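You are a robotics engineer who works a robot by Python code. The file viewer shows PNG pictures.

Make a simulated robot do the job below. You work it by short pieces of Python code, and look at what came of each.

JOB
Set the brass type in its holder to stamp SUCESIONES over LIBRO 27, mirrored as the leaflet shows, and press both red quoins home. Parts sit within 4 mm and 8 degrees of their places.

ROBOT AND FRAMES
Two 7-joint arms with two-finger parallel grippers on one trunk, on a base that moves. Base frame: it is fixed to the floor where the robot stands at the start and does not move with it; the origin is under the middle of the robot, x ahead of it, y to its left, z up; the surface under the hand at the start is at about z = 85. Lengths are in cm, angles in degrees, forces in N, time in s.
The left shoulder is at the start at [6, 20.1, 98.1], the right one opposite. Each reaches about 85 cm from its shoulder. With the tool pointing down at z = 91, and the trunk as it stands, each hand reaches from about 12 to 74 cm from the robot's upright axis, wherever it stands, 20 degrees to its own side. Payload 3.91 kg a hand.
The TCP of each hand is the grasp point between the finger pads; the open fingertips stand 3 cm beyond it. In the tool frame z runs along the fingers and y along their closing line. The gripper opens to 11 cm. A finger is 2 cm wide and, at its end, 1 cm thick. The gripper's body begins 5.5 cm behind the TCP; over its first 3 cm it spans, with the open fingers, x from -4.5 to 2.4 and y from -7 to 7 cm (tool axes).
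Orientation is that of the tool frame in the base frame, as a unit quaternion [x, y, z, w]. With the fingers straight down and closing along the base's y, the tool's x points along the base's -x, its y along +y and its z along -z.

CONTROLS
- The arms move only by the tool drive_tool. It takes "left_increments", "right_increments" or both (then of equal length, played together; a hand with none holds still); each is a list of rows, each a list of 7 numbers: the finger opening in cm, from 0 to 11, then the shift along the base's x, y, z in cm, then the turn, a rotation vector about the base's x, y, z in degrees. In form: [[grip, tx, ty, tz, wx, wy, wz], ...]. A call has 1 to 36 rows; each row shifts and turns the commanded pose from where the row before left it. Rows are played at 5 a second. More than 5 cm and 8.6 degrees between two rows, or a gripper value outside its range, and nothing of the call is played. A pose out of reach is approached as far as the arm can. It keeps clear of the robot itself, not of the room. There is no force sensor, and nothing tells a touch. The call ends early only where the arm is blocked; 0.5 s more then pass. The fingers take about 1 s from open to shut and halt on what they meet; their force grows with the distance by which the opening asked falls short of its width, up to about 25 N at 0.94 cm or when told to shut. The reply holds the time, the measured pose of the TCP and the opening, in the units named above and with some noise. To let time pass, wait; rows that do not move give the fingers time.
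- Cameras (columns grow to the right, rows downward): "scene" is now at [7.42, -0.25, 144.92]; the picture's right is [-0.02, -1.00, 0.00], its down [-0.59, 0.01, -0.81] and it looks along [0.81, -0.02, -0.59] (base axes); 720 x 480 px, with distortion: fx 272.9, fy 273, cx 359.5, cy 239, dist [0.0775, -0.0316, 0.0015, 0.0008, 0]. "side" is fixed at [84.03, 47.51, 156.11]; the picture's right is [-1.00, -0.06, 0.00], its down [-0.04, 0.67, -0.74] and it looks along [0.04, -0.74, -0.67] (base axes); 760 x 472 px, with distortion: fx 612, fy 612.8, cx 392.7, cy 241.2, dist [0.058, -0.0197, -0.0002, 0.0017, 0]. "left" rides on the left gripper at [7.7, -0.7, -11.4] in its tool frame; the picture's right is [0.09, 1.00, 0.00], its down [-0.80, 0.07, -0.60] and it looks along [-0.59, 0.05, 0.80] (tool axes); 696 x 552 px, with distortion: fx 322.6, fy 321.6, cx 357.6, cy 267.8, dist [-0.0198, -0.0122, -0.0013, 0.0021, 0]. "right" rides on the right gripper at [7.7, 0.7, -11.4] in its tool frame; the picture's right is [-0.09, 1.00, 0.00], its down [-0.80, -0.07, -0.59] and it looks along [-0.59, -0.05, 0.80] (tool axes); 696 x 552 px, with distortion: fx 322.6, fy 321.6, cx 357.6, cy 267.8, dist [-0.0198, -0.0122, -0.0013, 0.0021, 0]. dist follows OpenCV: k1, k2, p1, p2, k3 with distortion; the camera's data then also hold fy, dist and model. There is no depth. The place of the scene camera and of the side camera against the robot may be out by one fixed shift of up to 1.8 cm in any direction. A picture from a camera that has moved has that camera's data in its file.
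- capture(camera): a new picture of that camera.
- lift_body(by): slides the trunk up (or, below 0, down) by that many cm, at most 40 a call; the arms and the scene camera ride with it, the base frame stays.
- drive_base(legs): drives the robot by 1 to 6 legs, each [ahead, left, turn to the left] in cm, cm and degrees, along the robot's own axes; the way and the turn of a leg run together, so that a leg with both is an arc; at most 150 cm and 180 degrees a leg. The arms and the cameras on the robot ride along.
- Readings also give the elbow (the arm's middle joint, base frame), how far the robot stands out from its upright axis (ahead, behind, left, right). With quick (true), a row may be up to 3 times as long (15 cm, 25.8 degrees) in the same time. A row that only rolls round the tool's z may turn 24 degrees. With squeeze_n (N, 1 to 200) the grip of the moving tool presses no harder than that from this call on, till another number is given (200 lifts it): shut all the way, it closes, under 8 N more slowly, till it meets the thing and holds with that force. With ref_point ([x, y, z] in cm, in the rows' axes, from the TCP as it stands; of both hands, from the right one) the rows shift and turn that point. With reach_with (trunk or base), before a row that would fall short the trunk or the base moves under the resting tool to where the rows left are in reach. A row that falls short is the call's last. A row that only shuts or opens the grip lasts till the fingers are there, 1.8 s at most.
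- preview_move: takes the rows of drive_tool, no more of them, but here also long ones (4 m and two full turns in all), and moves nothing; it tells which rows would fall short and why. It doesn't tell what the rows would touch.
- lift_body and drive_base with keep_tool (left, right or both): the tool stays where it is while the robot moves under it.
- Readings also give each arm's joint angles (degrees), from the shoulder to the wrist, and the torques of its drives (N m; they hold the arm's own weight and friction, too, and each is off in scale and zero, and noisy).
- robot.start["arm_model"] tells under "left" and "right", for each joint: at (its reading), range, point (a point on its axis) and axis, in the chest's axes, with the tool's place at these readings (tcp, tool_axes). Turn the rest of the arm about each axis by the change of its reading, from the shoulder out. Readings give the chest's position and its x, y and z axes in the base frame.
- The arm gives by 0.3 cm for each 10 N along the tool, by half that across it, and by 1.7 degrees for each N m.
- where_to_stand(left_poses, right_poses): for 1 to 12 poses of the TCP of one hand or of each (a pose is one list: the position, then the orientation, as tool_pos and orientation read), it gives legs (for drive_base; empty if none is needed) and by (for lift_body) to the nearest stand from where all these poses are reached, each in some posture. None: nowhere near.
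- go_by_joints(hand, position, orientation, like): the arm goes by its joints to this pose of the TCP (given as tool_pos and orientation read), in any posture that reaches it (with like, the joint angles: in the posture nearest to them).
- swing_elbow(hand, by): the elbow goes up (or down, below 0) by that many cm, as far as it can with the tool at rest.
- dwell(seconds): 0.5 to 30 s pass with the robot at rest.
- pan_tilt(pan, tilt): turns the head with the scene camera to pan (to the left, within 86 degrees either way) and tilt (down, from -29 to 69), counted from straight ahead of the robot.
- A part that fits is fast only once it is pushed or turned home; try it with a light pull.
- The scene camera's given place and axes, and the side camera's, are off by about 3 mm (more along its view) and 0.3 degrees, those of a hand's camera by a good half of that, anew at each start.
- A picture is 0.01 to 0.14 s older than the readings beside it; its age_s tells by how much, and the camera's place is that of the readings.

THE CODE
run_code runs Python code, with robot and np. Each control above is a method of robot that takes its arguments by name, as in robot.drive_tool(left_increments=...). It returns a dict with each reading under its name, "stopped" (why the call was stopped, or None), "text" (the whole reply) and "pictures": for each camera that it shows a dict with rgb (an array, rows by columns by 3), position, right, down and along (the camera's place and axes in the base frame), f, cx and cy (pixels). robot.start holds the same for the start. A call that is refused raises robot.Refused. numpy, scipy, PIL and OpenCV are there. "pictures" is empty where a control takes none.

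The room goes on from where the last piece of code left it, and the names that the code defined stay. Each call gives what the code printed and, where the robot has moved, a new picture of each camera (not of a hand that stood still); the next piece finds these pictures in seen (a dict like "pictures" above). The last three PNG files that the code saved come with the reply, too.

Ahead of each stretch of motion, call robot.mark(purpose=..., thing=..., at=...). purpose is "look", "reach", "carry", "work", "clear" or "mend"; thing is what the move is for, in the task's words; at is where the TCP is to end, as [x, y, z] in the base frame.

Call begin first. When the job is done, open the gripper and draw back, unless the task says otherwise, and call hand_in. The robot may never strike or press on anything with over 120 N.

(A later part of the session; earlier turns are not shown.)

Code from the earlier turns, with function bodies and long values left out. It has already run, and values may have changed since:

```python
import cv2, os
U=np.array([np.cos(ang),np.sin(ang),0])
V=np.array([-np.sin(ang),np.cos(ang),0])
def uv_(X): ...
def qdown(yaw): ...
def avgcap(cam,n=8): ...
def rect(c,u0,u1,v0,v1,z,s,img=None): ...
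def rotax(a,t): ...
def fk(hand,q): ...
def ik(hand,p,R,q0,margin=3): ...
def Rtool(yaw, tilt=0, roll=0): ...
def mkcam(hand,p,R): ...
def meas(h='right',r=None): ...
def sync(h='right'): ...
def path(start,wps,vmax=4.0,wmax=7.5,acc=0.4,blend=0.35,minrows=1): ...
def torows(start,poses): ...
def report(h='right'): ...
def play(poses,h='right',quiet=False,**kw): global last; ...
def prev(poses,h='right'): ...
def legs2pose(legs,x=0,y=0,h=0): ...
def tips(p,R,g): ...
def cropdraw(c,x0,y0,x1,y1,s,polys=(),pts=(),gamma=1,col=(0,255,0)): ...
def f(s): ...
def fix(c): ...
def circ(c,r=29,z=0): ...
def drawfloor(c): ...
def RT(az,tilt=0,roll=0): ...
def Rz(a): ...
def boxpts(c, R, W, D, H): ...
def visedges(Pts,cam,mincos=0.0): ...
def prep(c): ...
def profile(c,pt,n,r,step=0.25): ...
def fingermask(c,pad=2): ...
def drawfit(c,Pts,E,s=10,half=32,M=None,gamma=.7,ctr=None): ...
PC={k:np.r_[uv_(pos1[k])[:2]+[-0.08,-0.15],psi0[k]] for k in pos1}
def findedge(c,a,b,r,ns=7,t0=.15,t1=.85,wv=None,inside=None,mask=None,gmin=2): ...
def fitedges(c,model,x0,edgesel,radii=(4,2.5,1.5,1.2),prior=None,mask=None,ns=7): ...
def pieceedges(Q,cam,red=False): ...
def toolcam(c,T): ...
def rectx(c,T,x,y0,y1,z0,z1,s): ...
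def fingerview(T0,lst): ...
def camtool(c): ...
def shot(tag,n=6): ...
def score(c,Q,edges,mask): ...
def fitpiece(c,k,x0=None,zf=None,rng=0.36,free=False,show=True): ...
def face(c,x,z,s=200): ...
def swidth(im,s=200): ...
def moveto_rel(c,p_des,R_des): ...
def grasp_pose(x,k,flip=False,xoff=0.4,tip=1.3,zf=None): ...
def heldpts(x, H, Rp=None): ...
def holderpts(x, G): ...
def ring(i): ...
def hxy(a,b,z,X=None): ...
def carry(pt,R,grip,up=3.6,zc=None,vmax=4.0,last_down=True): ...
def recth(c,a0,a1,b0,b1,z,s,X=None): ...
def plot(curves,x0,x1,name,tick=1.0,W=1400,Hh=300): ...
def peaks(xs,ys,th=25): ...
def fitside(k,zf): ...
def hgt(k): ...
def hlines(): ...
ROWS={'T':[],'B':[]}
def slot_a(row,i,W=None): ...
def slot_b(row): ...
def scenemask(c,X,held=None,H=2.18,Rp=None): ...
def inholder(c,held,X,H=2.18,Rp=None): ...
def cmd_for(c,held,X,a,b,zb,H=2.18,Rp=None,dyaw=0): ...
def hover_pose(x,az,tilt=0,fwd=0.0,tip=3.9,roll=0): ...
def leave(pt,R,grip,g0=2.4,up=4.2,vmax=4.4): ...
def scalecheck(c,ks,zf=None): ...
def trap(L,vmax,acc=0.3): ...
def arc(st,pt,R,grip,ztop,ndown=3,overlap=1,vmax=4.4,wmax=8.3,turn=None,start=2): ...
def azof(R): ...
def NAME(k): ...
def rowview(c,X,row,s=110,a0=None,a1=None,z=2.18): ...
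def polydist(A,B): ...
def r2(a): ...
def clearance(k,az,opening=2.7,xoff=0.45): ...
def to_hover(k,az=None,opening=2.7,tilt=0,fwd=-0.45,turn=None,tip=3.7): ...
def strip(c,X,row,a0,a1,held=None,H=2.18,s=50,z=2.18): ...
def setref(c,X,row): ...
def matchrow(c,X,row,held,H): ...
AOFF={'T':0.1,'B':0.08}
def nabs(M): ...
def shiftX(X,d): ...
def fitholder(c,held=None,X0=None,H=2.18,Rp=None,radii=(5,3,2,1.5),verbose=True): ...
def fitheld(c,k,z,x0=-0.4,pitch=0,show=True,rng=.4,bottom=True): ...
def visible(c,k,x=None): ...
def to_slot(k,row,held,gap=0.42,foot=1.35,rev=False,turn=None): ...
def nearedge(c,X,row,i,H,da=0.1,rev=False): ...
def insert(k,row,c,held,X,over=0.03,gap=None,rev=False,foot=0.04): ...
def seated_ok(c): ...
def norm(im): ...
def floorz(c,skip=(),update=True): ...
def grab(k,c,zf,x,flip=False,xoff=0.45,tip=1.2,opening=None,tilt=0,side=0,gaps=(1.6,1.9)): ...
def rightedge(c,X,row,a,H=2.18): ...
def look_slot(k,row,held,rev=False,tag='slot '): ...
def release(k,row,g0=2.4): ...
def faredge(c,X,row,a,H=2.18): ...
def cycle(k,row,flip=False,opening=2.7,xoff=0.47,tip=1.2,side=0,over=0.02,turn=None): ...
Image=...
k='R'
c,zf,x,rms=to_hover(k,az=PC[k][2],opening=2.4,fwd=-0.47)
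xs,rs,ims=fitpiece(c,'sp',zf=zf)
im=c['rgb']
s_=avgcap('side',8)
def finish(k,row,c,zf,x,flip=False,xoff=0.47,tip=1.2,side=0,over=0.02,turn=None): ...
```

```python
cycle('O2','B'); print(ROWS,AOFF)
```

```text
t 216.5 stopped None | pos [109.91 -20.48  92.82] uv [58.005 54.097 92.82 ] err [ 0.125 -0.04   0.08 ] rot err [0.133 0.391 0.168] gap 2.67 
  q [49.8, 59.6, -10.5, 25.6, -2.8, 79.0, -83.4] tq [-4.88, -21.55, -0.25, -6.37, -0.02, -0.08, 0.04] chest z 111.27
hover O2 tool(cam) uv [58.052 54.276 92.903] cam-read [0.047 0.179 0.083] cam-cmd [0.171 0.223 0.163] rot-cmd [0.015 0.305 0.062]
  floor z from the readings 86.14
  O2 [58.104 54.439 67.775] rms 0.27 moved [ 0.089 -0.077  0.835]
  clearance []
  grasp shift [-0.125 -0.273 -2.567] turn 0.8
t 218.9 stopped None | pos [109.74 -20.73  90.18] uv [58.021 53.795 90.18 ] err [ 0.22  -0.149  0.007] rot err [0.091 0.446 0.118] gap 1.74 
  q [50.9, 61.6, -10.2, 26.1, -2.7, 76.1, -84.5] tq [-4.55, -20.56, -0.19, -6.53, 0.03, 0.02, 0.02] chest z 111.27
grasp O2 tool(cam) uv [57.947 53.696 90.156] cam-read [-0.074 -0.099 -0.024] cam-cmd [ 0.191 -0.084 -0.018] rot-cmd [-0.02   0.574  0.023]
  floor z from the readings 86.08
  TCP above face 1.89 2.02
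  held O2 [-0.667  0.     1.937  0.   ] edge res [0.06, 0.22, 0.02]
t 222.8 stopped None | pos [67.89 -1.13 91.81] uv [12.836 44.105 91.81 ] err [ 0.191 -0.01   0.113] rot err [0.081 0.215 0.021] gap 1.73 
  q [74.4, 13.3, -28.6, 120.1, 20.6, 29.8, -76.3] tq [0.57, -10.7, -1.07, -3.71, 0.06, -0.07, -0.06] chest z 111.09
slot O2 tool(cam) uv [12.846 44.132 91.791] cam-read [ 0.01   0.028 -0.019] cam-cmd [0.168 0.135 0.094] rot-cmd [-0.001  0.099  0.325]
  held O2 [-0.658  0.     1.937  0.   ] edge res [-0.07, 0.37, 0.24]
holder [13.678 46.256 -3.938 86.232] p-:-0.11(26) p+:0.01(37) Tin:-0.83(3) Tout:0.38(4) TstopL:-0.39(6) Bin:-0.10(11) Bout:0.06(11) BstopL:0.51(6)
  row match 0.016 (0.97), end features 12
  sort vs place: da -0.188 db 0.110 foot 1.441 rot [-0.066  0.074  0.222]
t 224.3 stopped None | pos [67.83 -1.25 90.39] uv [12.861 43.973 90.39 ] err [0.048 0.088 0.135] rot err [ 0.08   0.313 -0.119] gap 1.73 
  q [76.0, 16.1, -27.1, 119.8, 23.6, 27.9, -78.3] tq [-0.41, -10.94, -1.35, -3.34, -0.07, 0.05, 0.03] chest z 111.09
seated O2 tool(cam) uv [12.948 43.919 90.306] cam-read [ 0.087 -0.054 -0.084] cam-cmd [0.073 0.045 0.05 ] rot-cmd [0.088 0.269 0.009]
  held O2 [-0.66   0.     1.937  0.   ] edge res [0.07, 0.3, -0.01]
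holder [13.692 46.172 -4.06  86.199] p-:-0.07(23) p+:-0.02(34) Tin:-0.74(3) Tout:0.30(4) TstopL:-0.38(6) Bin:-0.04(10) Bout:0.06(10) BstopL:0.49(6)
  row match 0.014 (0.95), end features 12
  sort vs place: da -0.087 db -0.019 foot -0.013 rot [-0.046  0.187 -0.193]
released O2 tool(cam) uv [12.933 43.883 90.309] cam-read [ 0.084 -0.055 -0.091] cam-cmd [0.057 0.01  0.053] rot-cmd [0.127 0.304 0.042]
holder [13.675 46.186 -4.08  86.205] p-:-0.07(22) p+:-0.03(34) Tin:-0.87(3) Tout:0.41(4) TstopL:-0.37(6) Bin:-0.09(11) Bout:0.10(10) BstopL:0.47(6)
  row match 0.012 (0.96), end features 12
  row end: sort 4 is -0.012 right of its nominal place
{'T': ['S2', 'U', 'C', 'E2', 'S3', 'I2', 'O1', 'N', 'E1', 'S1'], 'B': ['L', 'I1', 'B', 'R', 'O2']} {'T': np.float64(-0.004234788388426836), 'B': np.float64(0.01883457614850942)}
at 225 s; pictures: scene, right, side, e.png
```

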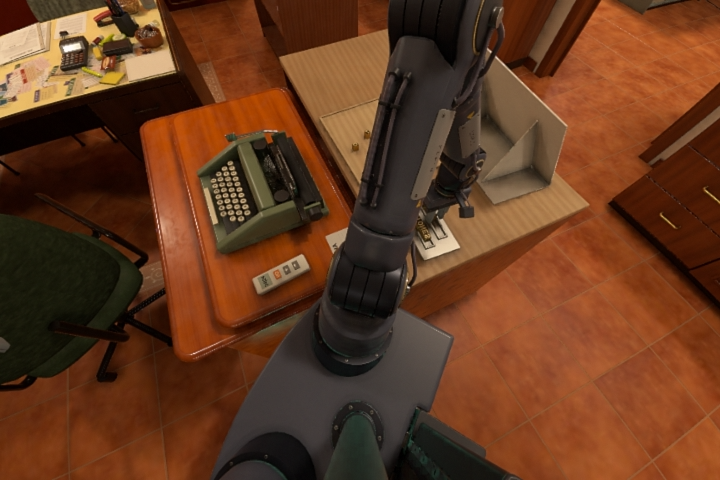

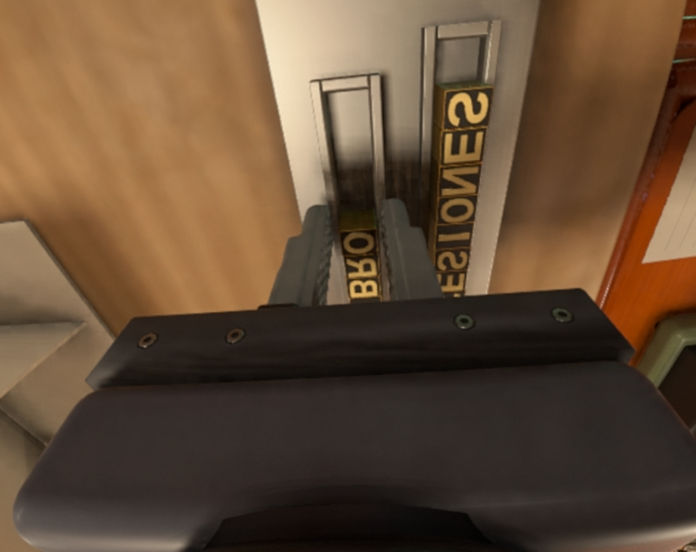

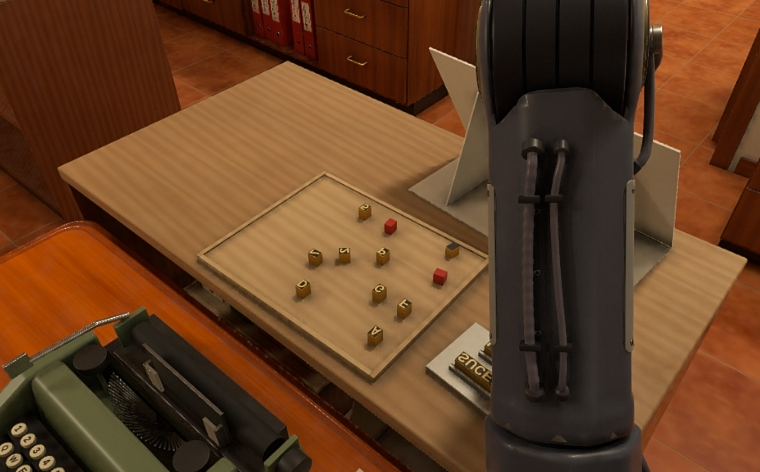

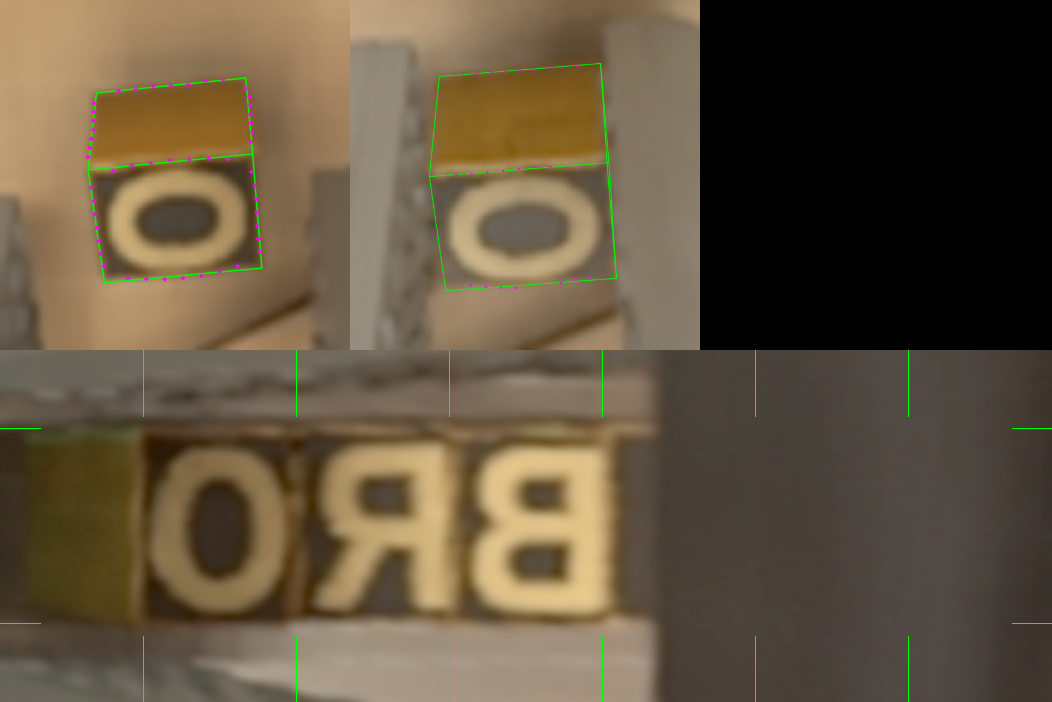

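```python
k='sp'
c,zf,x,rms=to_hover(k,az=PC[k][2],opening=2.7,fwd=-0.47,tip=3.5)
xf,rf,imf=fitpiece(c,k,zf=zf,free=True); print('free',xf,rf); Image.fromarray(imf).save('a.png')
print(clearance(k,x[2],2.7,0.47))
for q in ('Q1','Q2'):
    try:
        xq,rq,imq=fitpiece(c,q,zf=zf,free=True); print(q,xq,rq); Image.fromarray(imq).save('c.png')
    except Exception as e: print(q,e)
```

```text
t 228.0 stopped None | pos [ 78.11 -24.96  92.54] uv [35.384 31.302 92.54 ] err [0.207 0.067 0.   ] rot err [ 0.359 -0.045 -0.01 ] gap 2.6 
  q [70.3, 41.7, -28.4, 59.9, 20.6, 62.8, -44.0] tq [-1.55, -18.65, -2.06, -5.76, -0.05, 0.08, 0.01] chest z 111.09
hover sp tool(cam) uv [35.424 31.174 92.545] cam-read [ 0.04  -0.128  0.005] cam-cmd [0.164 0.05  0.005] rot-cmd [ 0.496 -0.004  0.047]
  floor z 86.07 +-0.08 prior 86.10 -> 86.09 ['F', 'G', 'P'] res [0.   0.01 0.  ]
  sp [ 35.461  30.64  -13.744] rms 0.39 moved [-0.204 -0.4    0.331]
free [ 35.454  30.639 -13.557   1.325   1.741   1.823] 0.2626377430009416
[]
Q1 [ 33.31   36.88  -74.874   1.435   1.793   1.781] 0.4038151923935139
Q2 too many indices for array: array is 1-dimensional, but 2 were indexed
at 228 s; pictures: scene, right, side, b.png, a.png, c.png
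```

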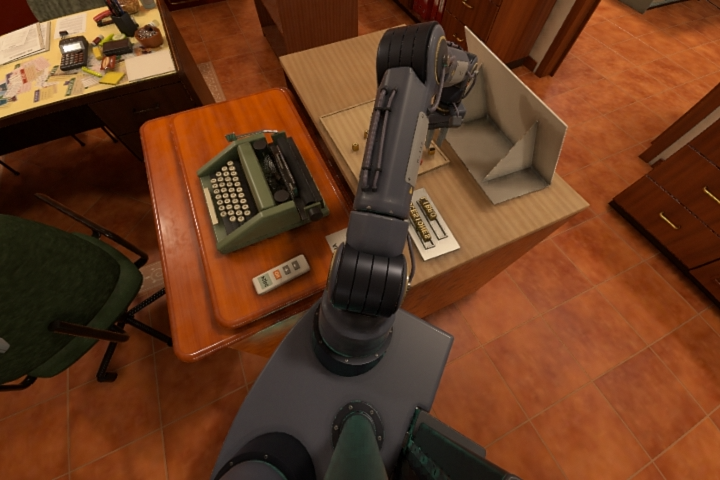

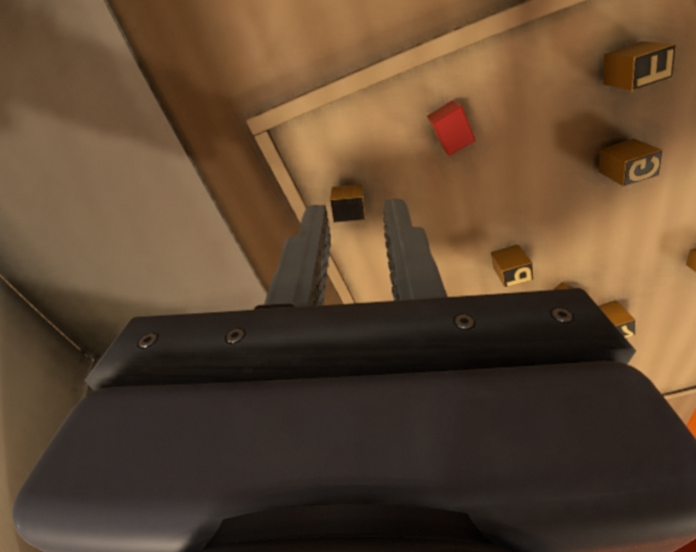

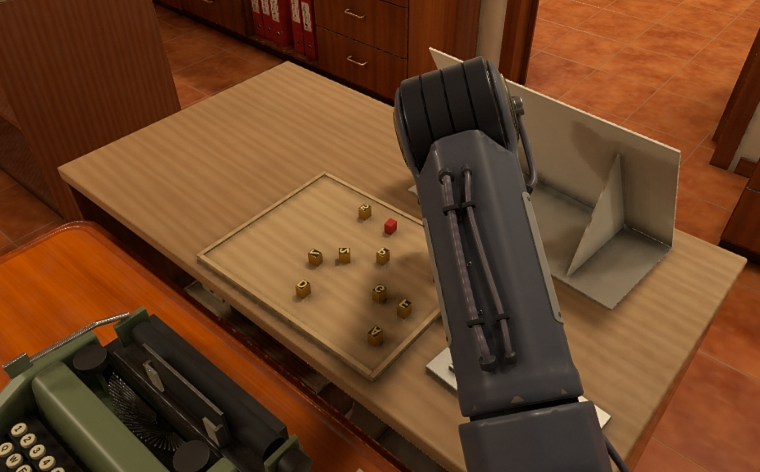

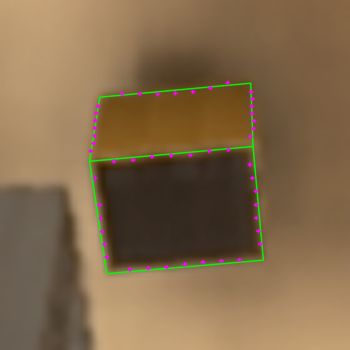

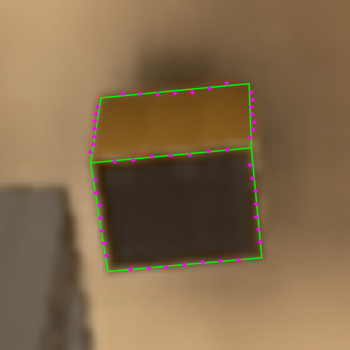

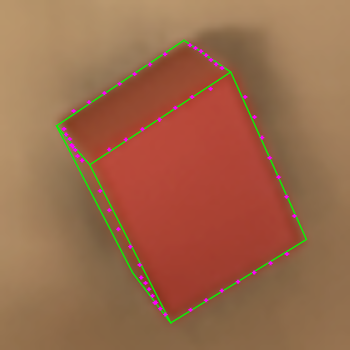

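```python
finish('sp','B',c,zf,x,tip=1.13)
print(ROWS,AOFF)
```

```text
grasp shift [-0.419 -0.422 -2.328] turn 0.3
t 230.5 stopped None | pos [ 77.62 -25.12  90.3 ] uv [35.091 30.879 90.3  ] err [ 0.306 -0.01   0.088] rot err [0.236 0.25  0.064] gap 1.73 
  q [71.2, 43.7, -27.8, 60.5, 21.1, 59.6, -45.1] tq [-1.31, -18.77, -1.98, -5.44, 0.01, 0.01, -0.04] chest z 111.09
grasp sp tool(cam) uv [35.155 30.796 90.208] cam-read [ 0.065 -0.083 -0.092] cam-cmd [ 0.315  0.094 -0.003] rot-cmd [0.251 0.26  0.032]
  floor z 85.79 +-0.16 prior 86.05 -> 86.02 ['Q1', 'G'] res [0. 0.]
  TCP above face 2.39 2.33
  held sp [-0.401  0.     2.367  0.   ] edge res [0.58, 0.35, -0.19]
t 233.5 stopped None | pos [67.08 -0.44 91.9 ] uv [11.774 44.165 91.9  ] err [ 0.249 -0.081  0.153] rot err [0.188 0.174 0.021] gap 1.73 
  q [76.5, 12.7, -28.2, 121.0, 20.8, 29.9, -78.1] tq [0.21, -11.19, -1.27, -3.02, -0.05, -0.03, 0.01] chest z 111.09
slot sp tool(cam) uv [11.791 44.199 91.893] cam-read [ 0.017  0.035 -0.007] cam-cmd [0.264 0.121 0.145] rot-cmd [ 0.362  0.129 -0.02 ]
  held sp [-0.41   0.     2.367  0.   ] edge res [0.53, 0.62, -0.05]
holder [13.738 46.246 -4.135 86.237] p-:-0.12(25) p+:0.04(37) pL:-0.35(2) Tin:-0.81(3) Tout:0.47(4) TstopL:-0.59(6) Bin:-0.14(9) Bout:0.03(9) BstopL:0.26(6)
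  row match 0.012 (0.97), end features 14
  sort vs place: da -0.133 db 0.111 foot 1.486 rot [0.187 0.336 0.075]
t 235.0 stopped None | pos [67.02 -0.5  90.35] uv [11.762 44.08  90.35 ] err [0.152 0.029 0.091] rot err [0.214 0.062 0.203] gap 1.73 
  q [78.6, 15.3, -26.1, 121.0, 24.8, 27.4, -81.8] tq [-0.04, -11.58, -1.73, -3.38, -0.1, 0.04, 0.01] chest z 111.09
seated sp tool(cam) uv [11.913 44.091 90.456] cam-read [0.15  0.01  0.106] cam-cmd [0.254 0.125 0.196] rot-cmd [0.384 0.046 0.148]
  held sp [-0.434  0.     2.367  0.   ] edge res [0.2, 0.21, -0.53]
holder [13.781 46.279 -4.165 86.272] p-:-0.07(24) p+:-0.00(35) Tin:-0.64(3) Tout:0.49(4) TstopL:-0.34(6) Bin:-0.10(8) Bout:0.06(8) BstopL:0.39(6)
  row match 0.016 (0.97), end features 12
  sort vs place: da -0.008 db -0.029 foot 0.016 rot [ 0.071 -0.048  0.198]
released sp tool(cam) uv [11.625 44.093 90.564] cam-read [-0.051  0.015  0.044] cam-cmd [-0.034  0.127  0.305] rot-cmd [0.12  0.124 0.125]
holder [13.53  46.233 -4.121 86.384] p-:-0.02(22) p+:0.01(35) Tin:-0.81(3) Tout:0.29(4) TstopL:-0.29(6) Bin:0.09(8) Bout:0.06(8) BstopL:0.32(6)
  row match 0.028 (0.97), end features 12
  row end: sort 5 is 0.034 right of its nominal place
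{'T': ['S2', 'U', 'C', 'E2', 'S3', 'I2', 'O1', 'N', 'E1', 'S1'], 'B': ['L', 'I1', 'B', 'R', 'O2', 'sp']} {'T': np.float64(-0.004234788388426836), 'B': np.float64(0.021563968537536313)}
at 237 s; pictures: scene, right, side, a.png, b.png, c.png
```

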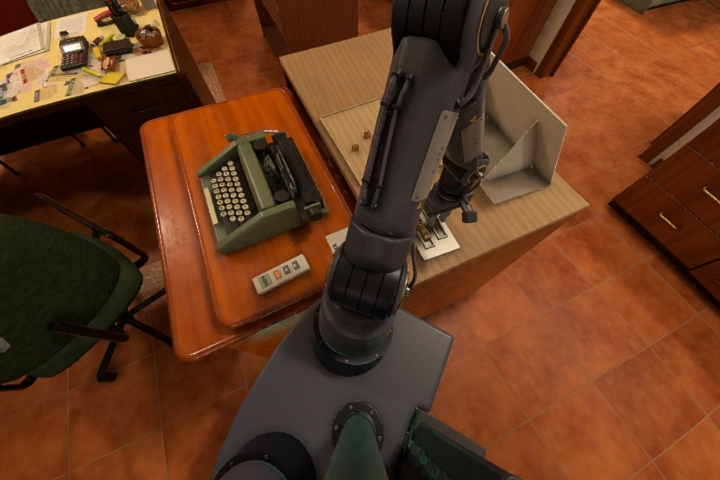

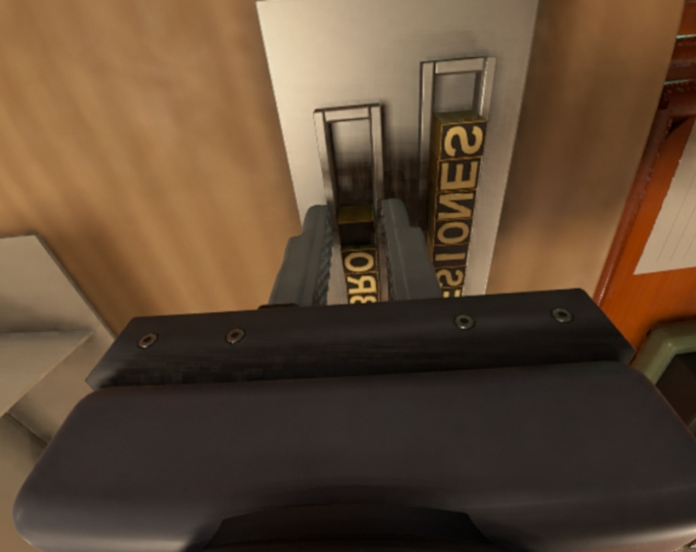

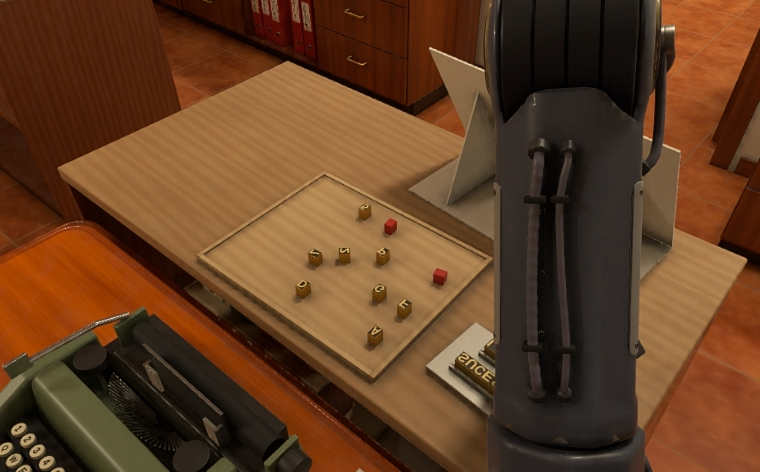

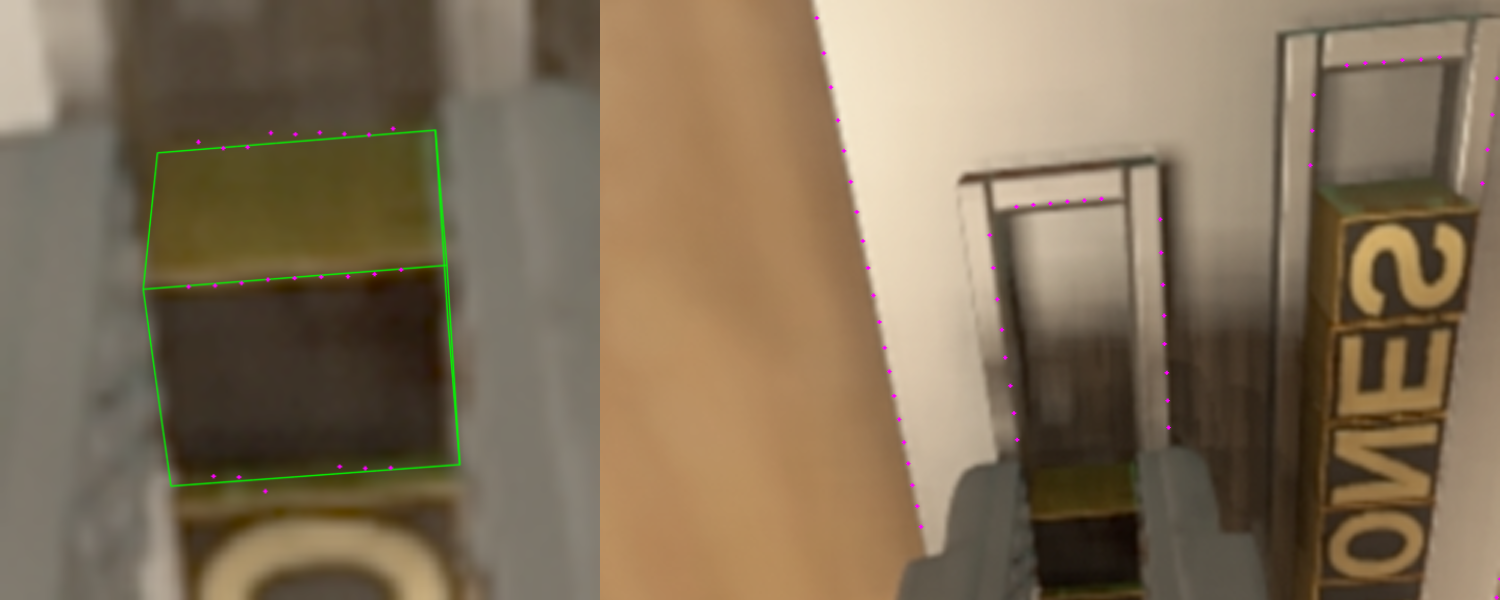

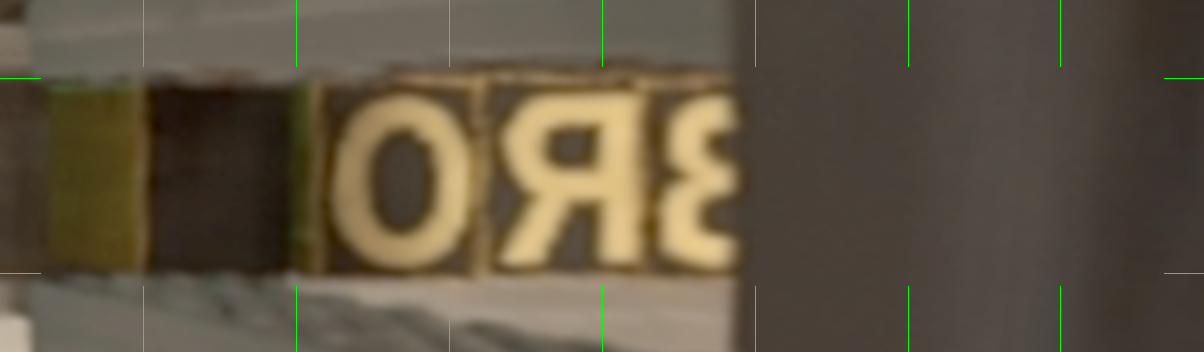

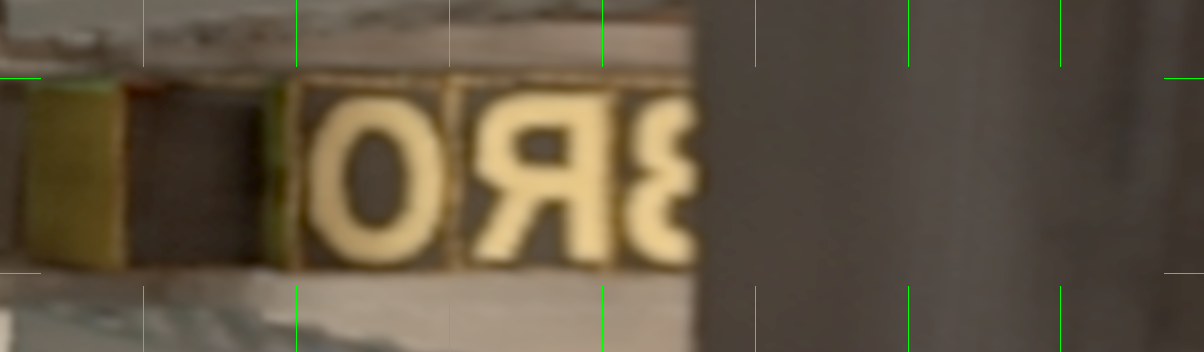

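```python
OFFH=0.12*U+0.11*V+np.array([0,0,0.09]) if len(U)==3 else np.r_[0.12*U+0.11*V,0.09]
print(OFFH)
k='2'
c,zf,x,rms=to_hover(k,az=PC[k][2],opening=2.7,fwd=-0.47)
print(clearance(k,x[2],2.7,0.47))
def facepic(c,k,zf,s=120):
    x=PC[k]; X=np.array([x[0],x[1],x[2],zf]); return recth(c,-1.2,1.2,-1.4,1.4,hgt(k),s,X)
Image.fromarray(np.hstack([facepic(c,j,zf) for j in ('2','7')])).save('a.png')
```

```text
[0.162 0.015 0.09 ]
t 240.2 stopped None | pos [ 95.39 -22.68  92.86] uv [47.77  43.566 92.86 ] err [ 0.219 -0.105  0.12 ] rot err [ 0.076  0.085 -0.066] gap 3.26 
  q [50.6, 47.2, -35.0, 53.1, 20.4, 66.2, 6.9] tq [-2.51, -18.48, -1.95, -5.99, 0.02, 0.07, -0.07] chest z 110.92
hover 2 tool(cam) uv [47.867 43.458 92.799] cam-read [ 0.097 -0.108 -0.061] cam-cmd [ 0.335 -0.059  0.059] rot-cmd [0.007 0.095 0.111]
  floor z 86.08 +-0.05 prior 86.06 -> 86.08 ['D', 'G', '7', 'P'] res [0.   0.01 0.01 0.01]
  2 [ 47.884  43.117 -46.623] rms 0.23 moved [ 0.077 -0.09  -0.213]
[]
at 240 s; pictures: scene, right, side, b.png, a.png
```

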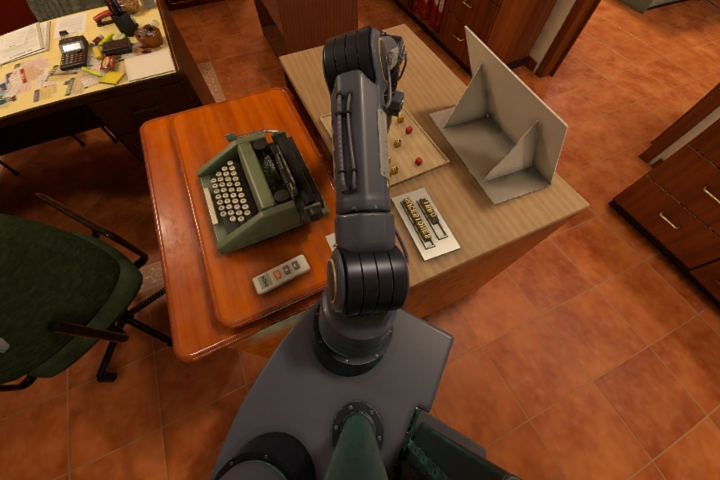

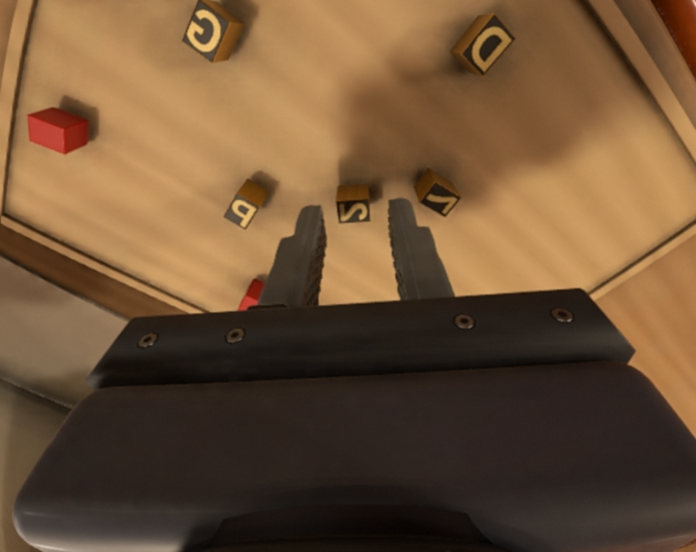

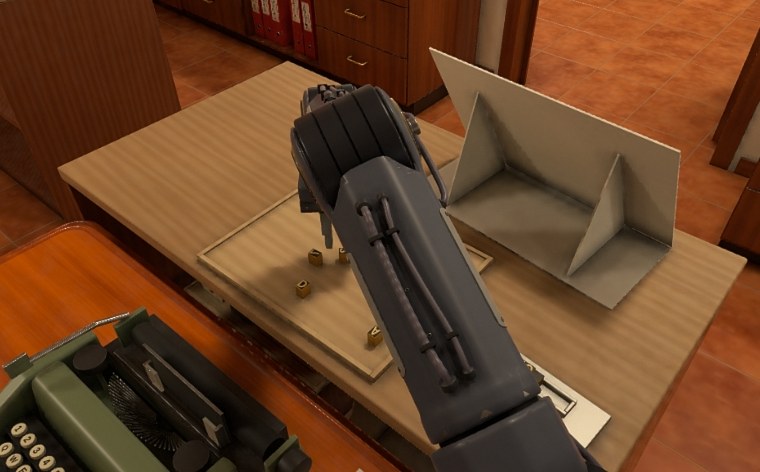

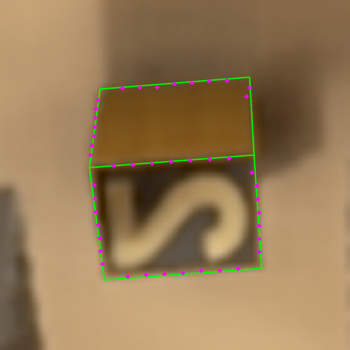

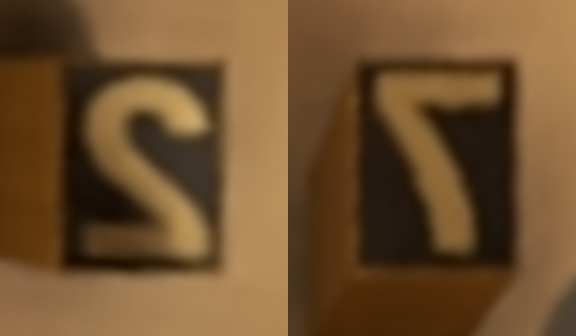

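```python
print(clearance(k,x[2],3.3,0.47))
finish('2','B',c,zf,x)
print(ROWS,AOFF)
```

```text
[('7', np.float64(0.81))]
  grasp shift [-0.307  0.    -2.524] turn -0.3
t 243.0 stopped None | pos [ 95.08 -22.35  90.3 ] uv [47.323 43.641 90.3  ] err [0.153 0.04  0.084] rot err [ 0.34  -0.05  -0.065] gap 1.71 
  q [51.4, 48.9, -34.1, 54.7, 21.3, 63.1, 6.4] tq [-2.54, -18.53, -1.9, -5.65, 0.0, 0.02, -0.06] chest z 110.92
grasp 2 tool(cam) uv [47.335 43.669 90.282] cam-read [ 0.012  0.028 -0.018] cam-cmd [0.11  0.152 0.066] rot-cmd [ 0.365 -0.121 -0.074]
  floor z 86.16 +-0.04 prior 86.09 -> 86.13 ['D', 'G', '7', 'P'] res [0.01 0.02 0.01 0.01]
  TCP above face 1.97 2.02
  held 2 [-0.573  0.     1.986  0.   ] edge res [0.08, 0.32, 0.25]
t 246.5 stopped None | pos [65.67  0.8  91.79] uv [ 9.901 44.3   91.79 ] err [0.205 0.022 0.074] rot err [ 0.121  0.322 -0.087] gap 1.71 
  q [77.5, 12.2, -30.2, 122.9, 23.9, 29.2, -83.6] tq [0.44, -11.09, -1.26, -2.9, 0.02, -0.06, -0.02] chest z 110.97
slot 2 tool(cam) uv [10.028 44.344 91.905] cam-read [0.127 0.044 0.115] cam-cmd [0.277 0.185 0.188] rot-cmd [ 0.263  0.21  -0.124]
  held 2 [-0.586  0.     1.986  0.   ] edge res [0.18, 0.62, 0.06]
holder [13.684 46.269 -3.922 86.325] p-:-0.04(21) p+:0.10(35) pL:-0.22(23) Tin:-1.18(3) Tout:0.12(4) TstopL:-1.29(6) Bin:-0.31(5) Bout:-0.10(5) BstopL:-0.72(6)
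  row match 0.037 (0.95), end features 35
  sort vs place: da -0.315 db 0.114 foot 1.410 rot [ 0.06   0.331 -0.241]
t 248.0 stopped None | pos [65.77  0.56 90.38] uv [10.126 44.169 90.38 ] err [0.136 0.081 0.077] rot err [0.222 0.104 0.142] gap 1.71 
  q [79.6, 15.0, -27.9, 122.7, 28.1, 26.9, -87.7] tq [-0.26, -10.73, -1.52, -3.21, 0.02, -0.22, 0.03] chest z 110.98
seated 2 tool(cam) uv [10.146 44.159 90.531] cam-read [ 0.02  -0.01   0.151] cam-cmd [0.08  0.137 0.227] rot-cmd [0.093 0.169 0.054]
  held 2 [-0.593  0.     1.986  0.   ] edge res [0.13, 0.66, -0.1]
holder [13.567 46.225 -4.005 86.377] p-:-0.05(20) p+:0.08(33) pL:-0.12(24) Tin:-1.02(3) Tout:0.10(4) TstopL:-1.68(2) Bin:-0.23(4) Bout:-0.01(4) BstopL:-1.10(6)
  row match 0.062 (0.94), end features 32
  sort vs place: da -0.069 db -0.016 foot -0.011 rot [-0.1   -0.143  0.261]
released 2 tool(cam) uv [10.321 44.094 90.271] cam-read [ 0.007  0.008 -0.139] cam-cmd [ 0.256  0.072 -0.032] rot-cmd [0.21  0.259 0.042]
holder [13.624 46.191 -4.055 86.187] p-:0.01(19) p+:0.07(33) pL:-0.12(24) Tin:-1.08(3) Tout:0.22(4) TstopL:-1.70(3) Bin:-0.14(5) Bout:0.07(4) BstopL:-1.03(6)
  row match 0.070 (0.94), end features 33
  row end: sort 6 is 0.073 right of its nominal place
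{'T': ['S2', 'U', 'C', 'E2', 'S3', 'I2', 'O1', 'N', 'E1', 'S1'], 'B': ['L', 'I1', 'B', 'R', 'O2', 'sp', '2']} {'T': np.float64(-0.004234788388426836), 'B': np.float64(0.04239175768121591)}
at 249 s; pictures: scene, right, side, a.png, b.png, c.png
```

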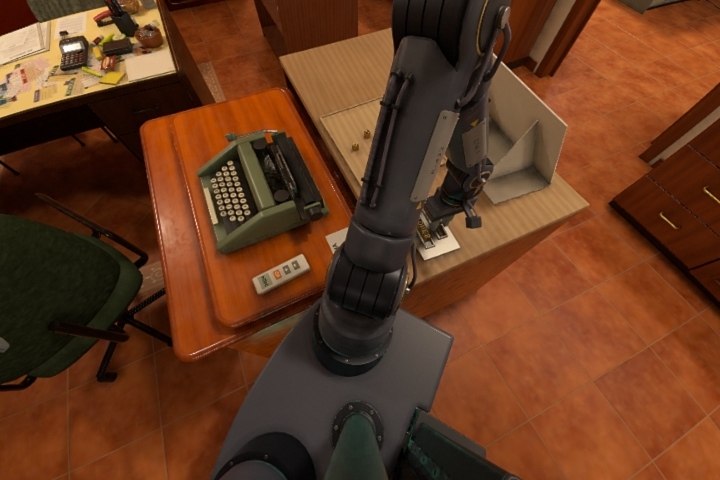

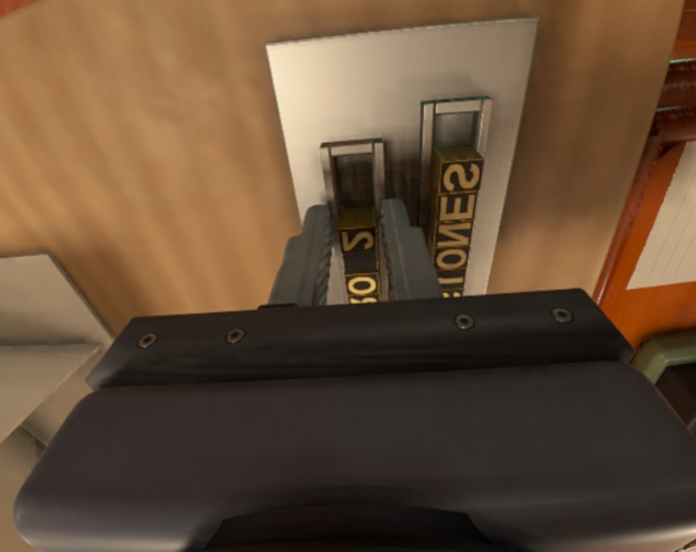

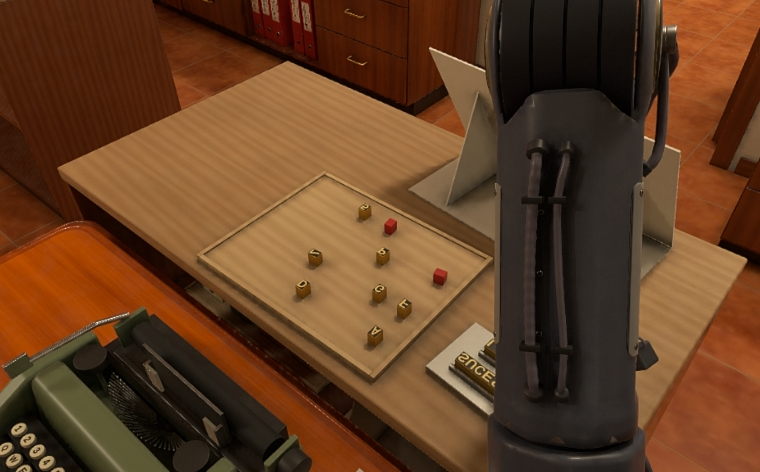

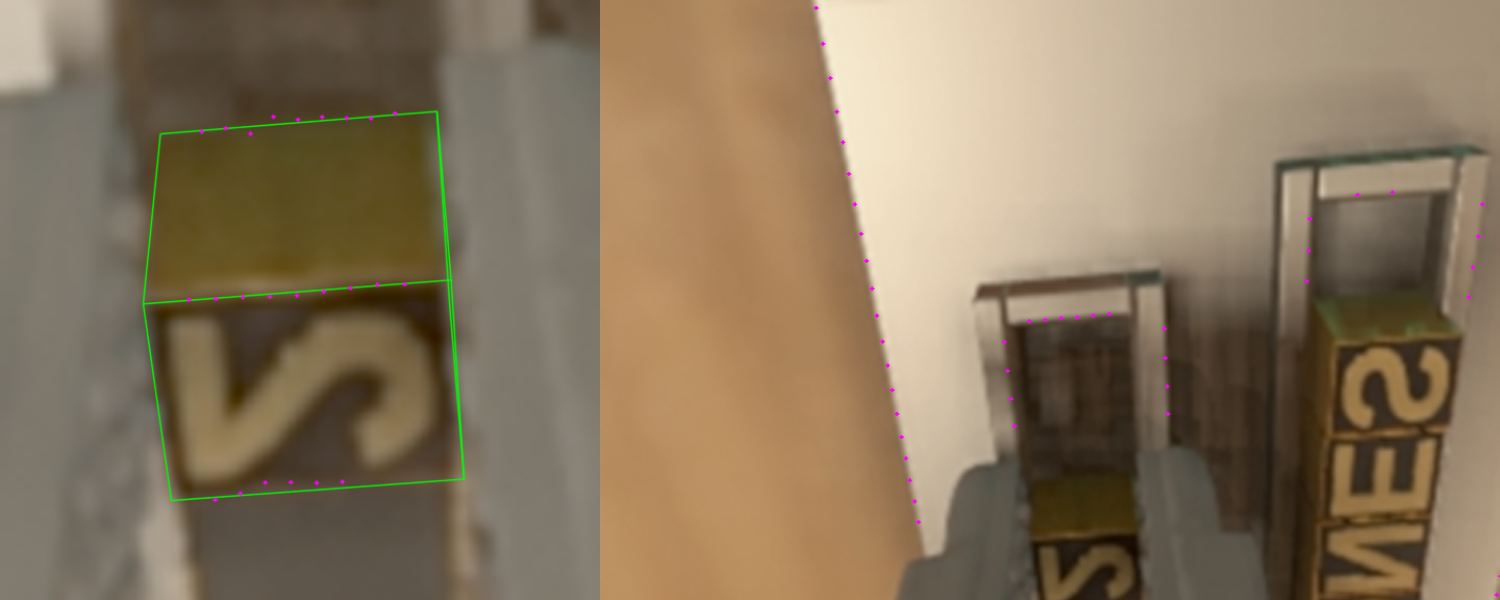

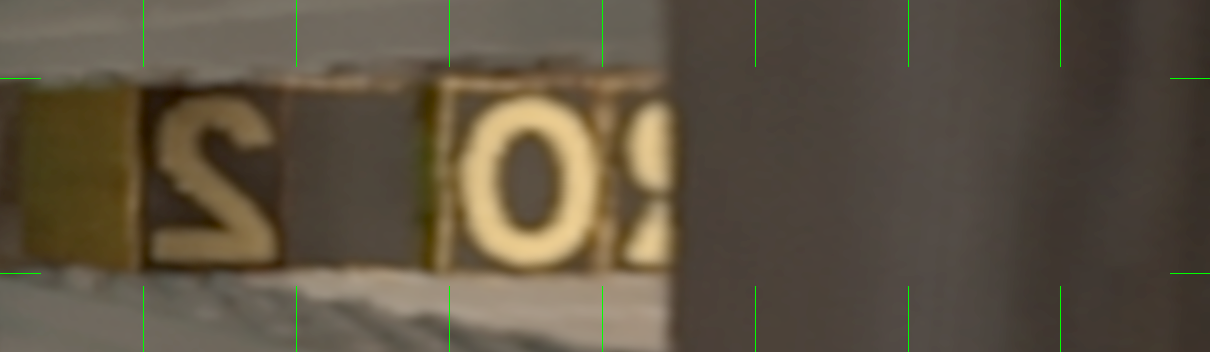

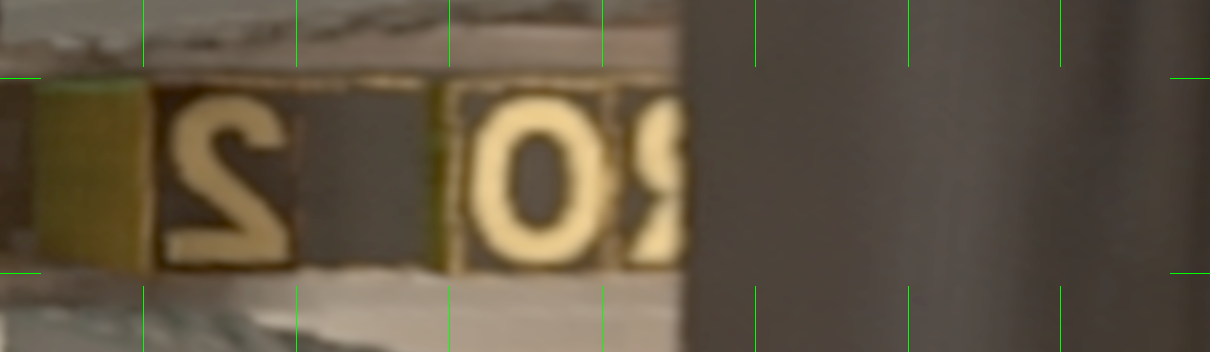

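```python
cycle('7','B',opening=2.8,over=0.07); print(ROWS,AOFF)
```

```text
t 252.1 stopped None | pos [100.3  -21.93  92.75] uv [51.227 47.132 92.75 ] err [ 0.21  -0.036  0.01 ] rot err [0.139 0.215 0.14 ] gap 3.01 
  q [45.1, 52.3, -42.1, 46.9, 26.4, 70.1, 45.4] tq [-4.29, -19.4, -2.12, -6.22, -0.06, -0.01, -0.03] chest z 111.13
hover 7 tool(cam) uv [51.322 47.135 92.789] cam-read [0.094 0.003 0.039] cam-cmd [0.284 0.102 0.049] rot-cmd [0.042 0.176 0.024]
  floor z 86.24 +-0.06 prior 86.11 -> 86.18 ['D', 'G', 'F'] res [0. 0. 0.]
  7 [ 51.071  46.697 -81.588] rms 0.19 moved [ 0.013  0.099 -0.084]
  clearance []
  grasp shift [-0.32   0.027 -2.412] turn -0.1
t 254.4 stopped None | pos [100.23 -21.73  90.33] uv [51.051 47.249 90.33 ] err [ 0.379 -0.051  0.002] rot err [ 0.356  0.095 -0.007] gap 1.73 
  q [45.9, 53.9, -41.2, 48.1, 27.1, 67.4, 44.9] tq [-3.58, -19.38, -2.19, -5.81, 0.02, 0.09, -0.06] chest z 111.13
grasp 7 tool(cam) uv [51.153 47.154 90.36 ] cam-read [ 0.102 -0.095  0.03 ] cam-cmd [0.435 0.094 0.032] rot-cmd [ 0.428  0.083 -0.104]
  floor z 86.22 +-0.05 prior 86.11 -> 86.17 ['D', 'G', 'F'] res [0. 0. 0.]
  TCP above face 2.01 2.02
  held 7 [-0.449  0.     2.013  0.   ] edge res [-0.15, 0.11, 0.59]
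t 258.1 stopped None | pos [64.83  1.6  91.83] uv [ 8.748 44.429 91.83 ] err [0.301 0.001 0.087] rot err [ 0.148  0.067 -0.087] gap 1.72 
  q [77.2, 12.3, -32.9, 124.2, 27.3, 29.0, -89.0] tq [0.56, -10.93, -1.52, -2.78, 0.04, -0.05, -0.04] chest z 111.07
slot 7 tool(cam) uv [ 8.715 44.347 91.749] cam-read [-0.033 -0.082 -0.081] cam-cmd [0.206 0.101 0.006] rot-cmd [ 0.144  0.183 -0.113]
  held 7 [-0.471  0.     2.013  0.   ] edge res [0.1, 0.71, 0.38]
holder [13.601 46.099 -3.986 86.269] p-:0.01(18) p+:0.06(32) pL:-0.11(24) Tout:0.18(3) TstopL:-1.63(3) Bin:-0.69(2) Bout:-0.35(2) BstopL:-0.98(6)
  row match -0.009 (0.95), end features 33
  sort vs place: da -0.247 db 0.196 foot 1.285 rot [-0.012  0.232 -0.167]
t 259.7 stopped None | pos [64.87  1.36 90.59] uv [ 8.925 44.262 90.59 ] err [0.239 0.114 0.134] rot err [0.291 0.25  0.108] gap 1.72 
  q [78.7, 14.9, -31.1, 123.6, 30.4, 27.5, -91.7] tq [-0.19, -11.36, -1.67, -3.37, -0.02, 0.08, 0.01] chest z 111.07
seated 7 tool(cam) uv [ 8.947 44.191 90.515] cam-read [ 0.022 -0.072 -0.075] cam-cmd [0.144 0.164 0.059] rot-cmd [0.4   0.29  0.175]
  held 7 [-0.482  0.     2.013  0.   ] edge res [0.01, None, -0.06]
holder [13.572 46.173 -3.972 86.243] p-:-0.04(17) p+:0.07(30) pL:-0.08(24) Tin:-1.45(2) Tout:0.10(4) TstopL:-1.74(3) Bin:-0.42(2) Bout:-0.29(2) BstopL:-1.15(5)
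  row match 0.028 (0.93), end features 32
  sort vs place: da 0.001 db -0.006 foot 0.077 rot [0.123 0.249 0.275]
released 7 tool(cam) uv [ 9.078 44.175 90.626] cam-read [ 0.167 -0.089  0.076] cam-cmd [0.274 0.148 0.17 ] rot-cmd [0.023 0.136 0.008]
holder [13.701 46.141 -4.077 86.356] p-:-0.05(16) p+:0.03(30) pL:0.00(24) Tin:-1.20(2) Tout:0.22(4) TstopL:-1.70(2) Bin:-0.39(2) Bout:-0.17(2) BstopL:-1.18(2)
  row match 0.041 (0.97), end features 28
  row end: sort 7 is 0.088 right of its nominal place
{'T': ['S2', 'U', 'C', 'E2', 'S3', 'I2', 'O1', 'N', 'E1', 'S1'], 'B': ['L', 'I1', 'B', 'R', 'O2', 'sp', '2', '7']} {'T': np.float64(-0.004234788388426836), 'B': np.float64(0.060314570163131506)}
at 261 s; pictures: scene, right, side, e.png
```

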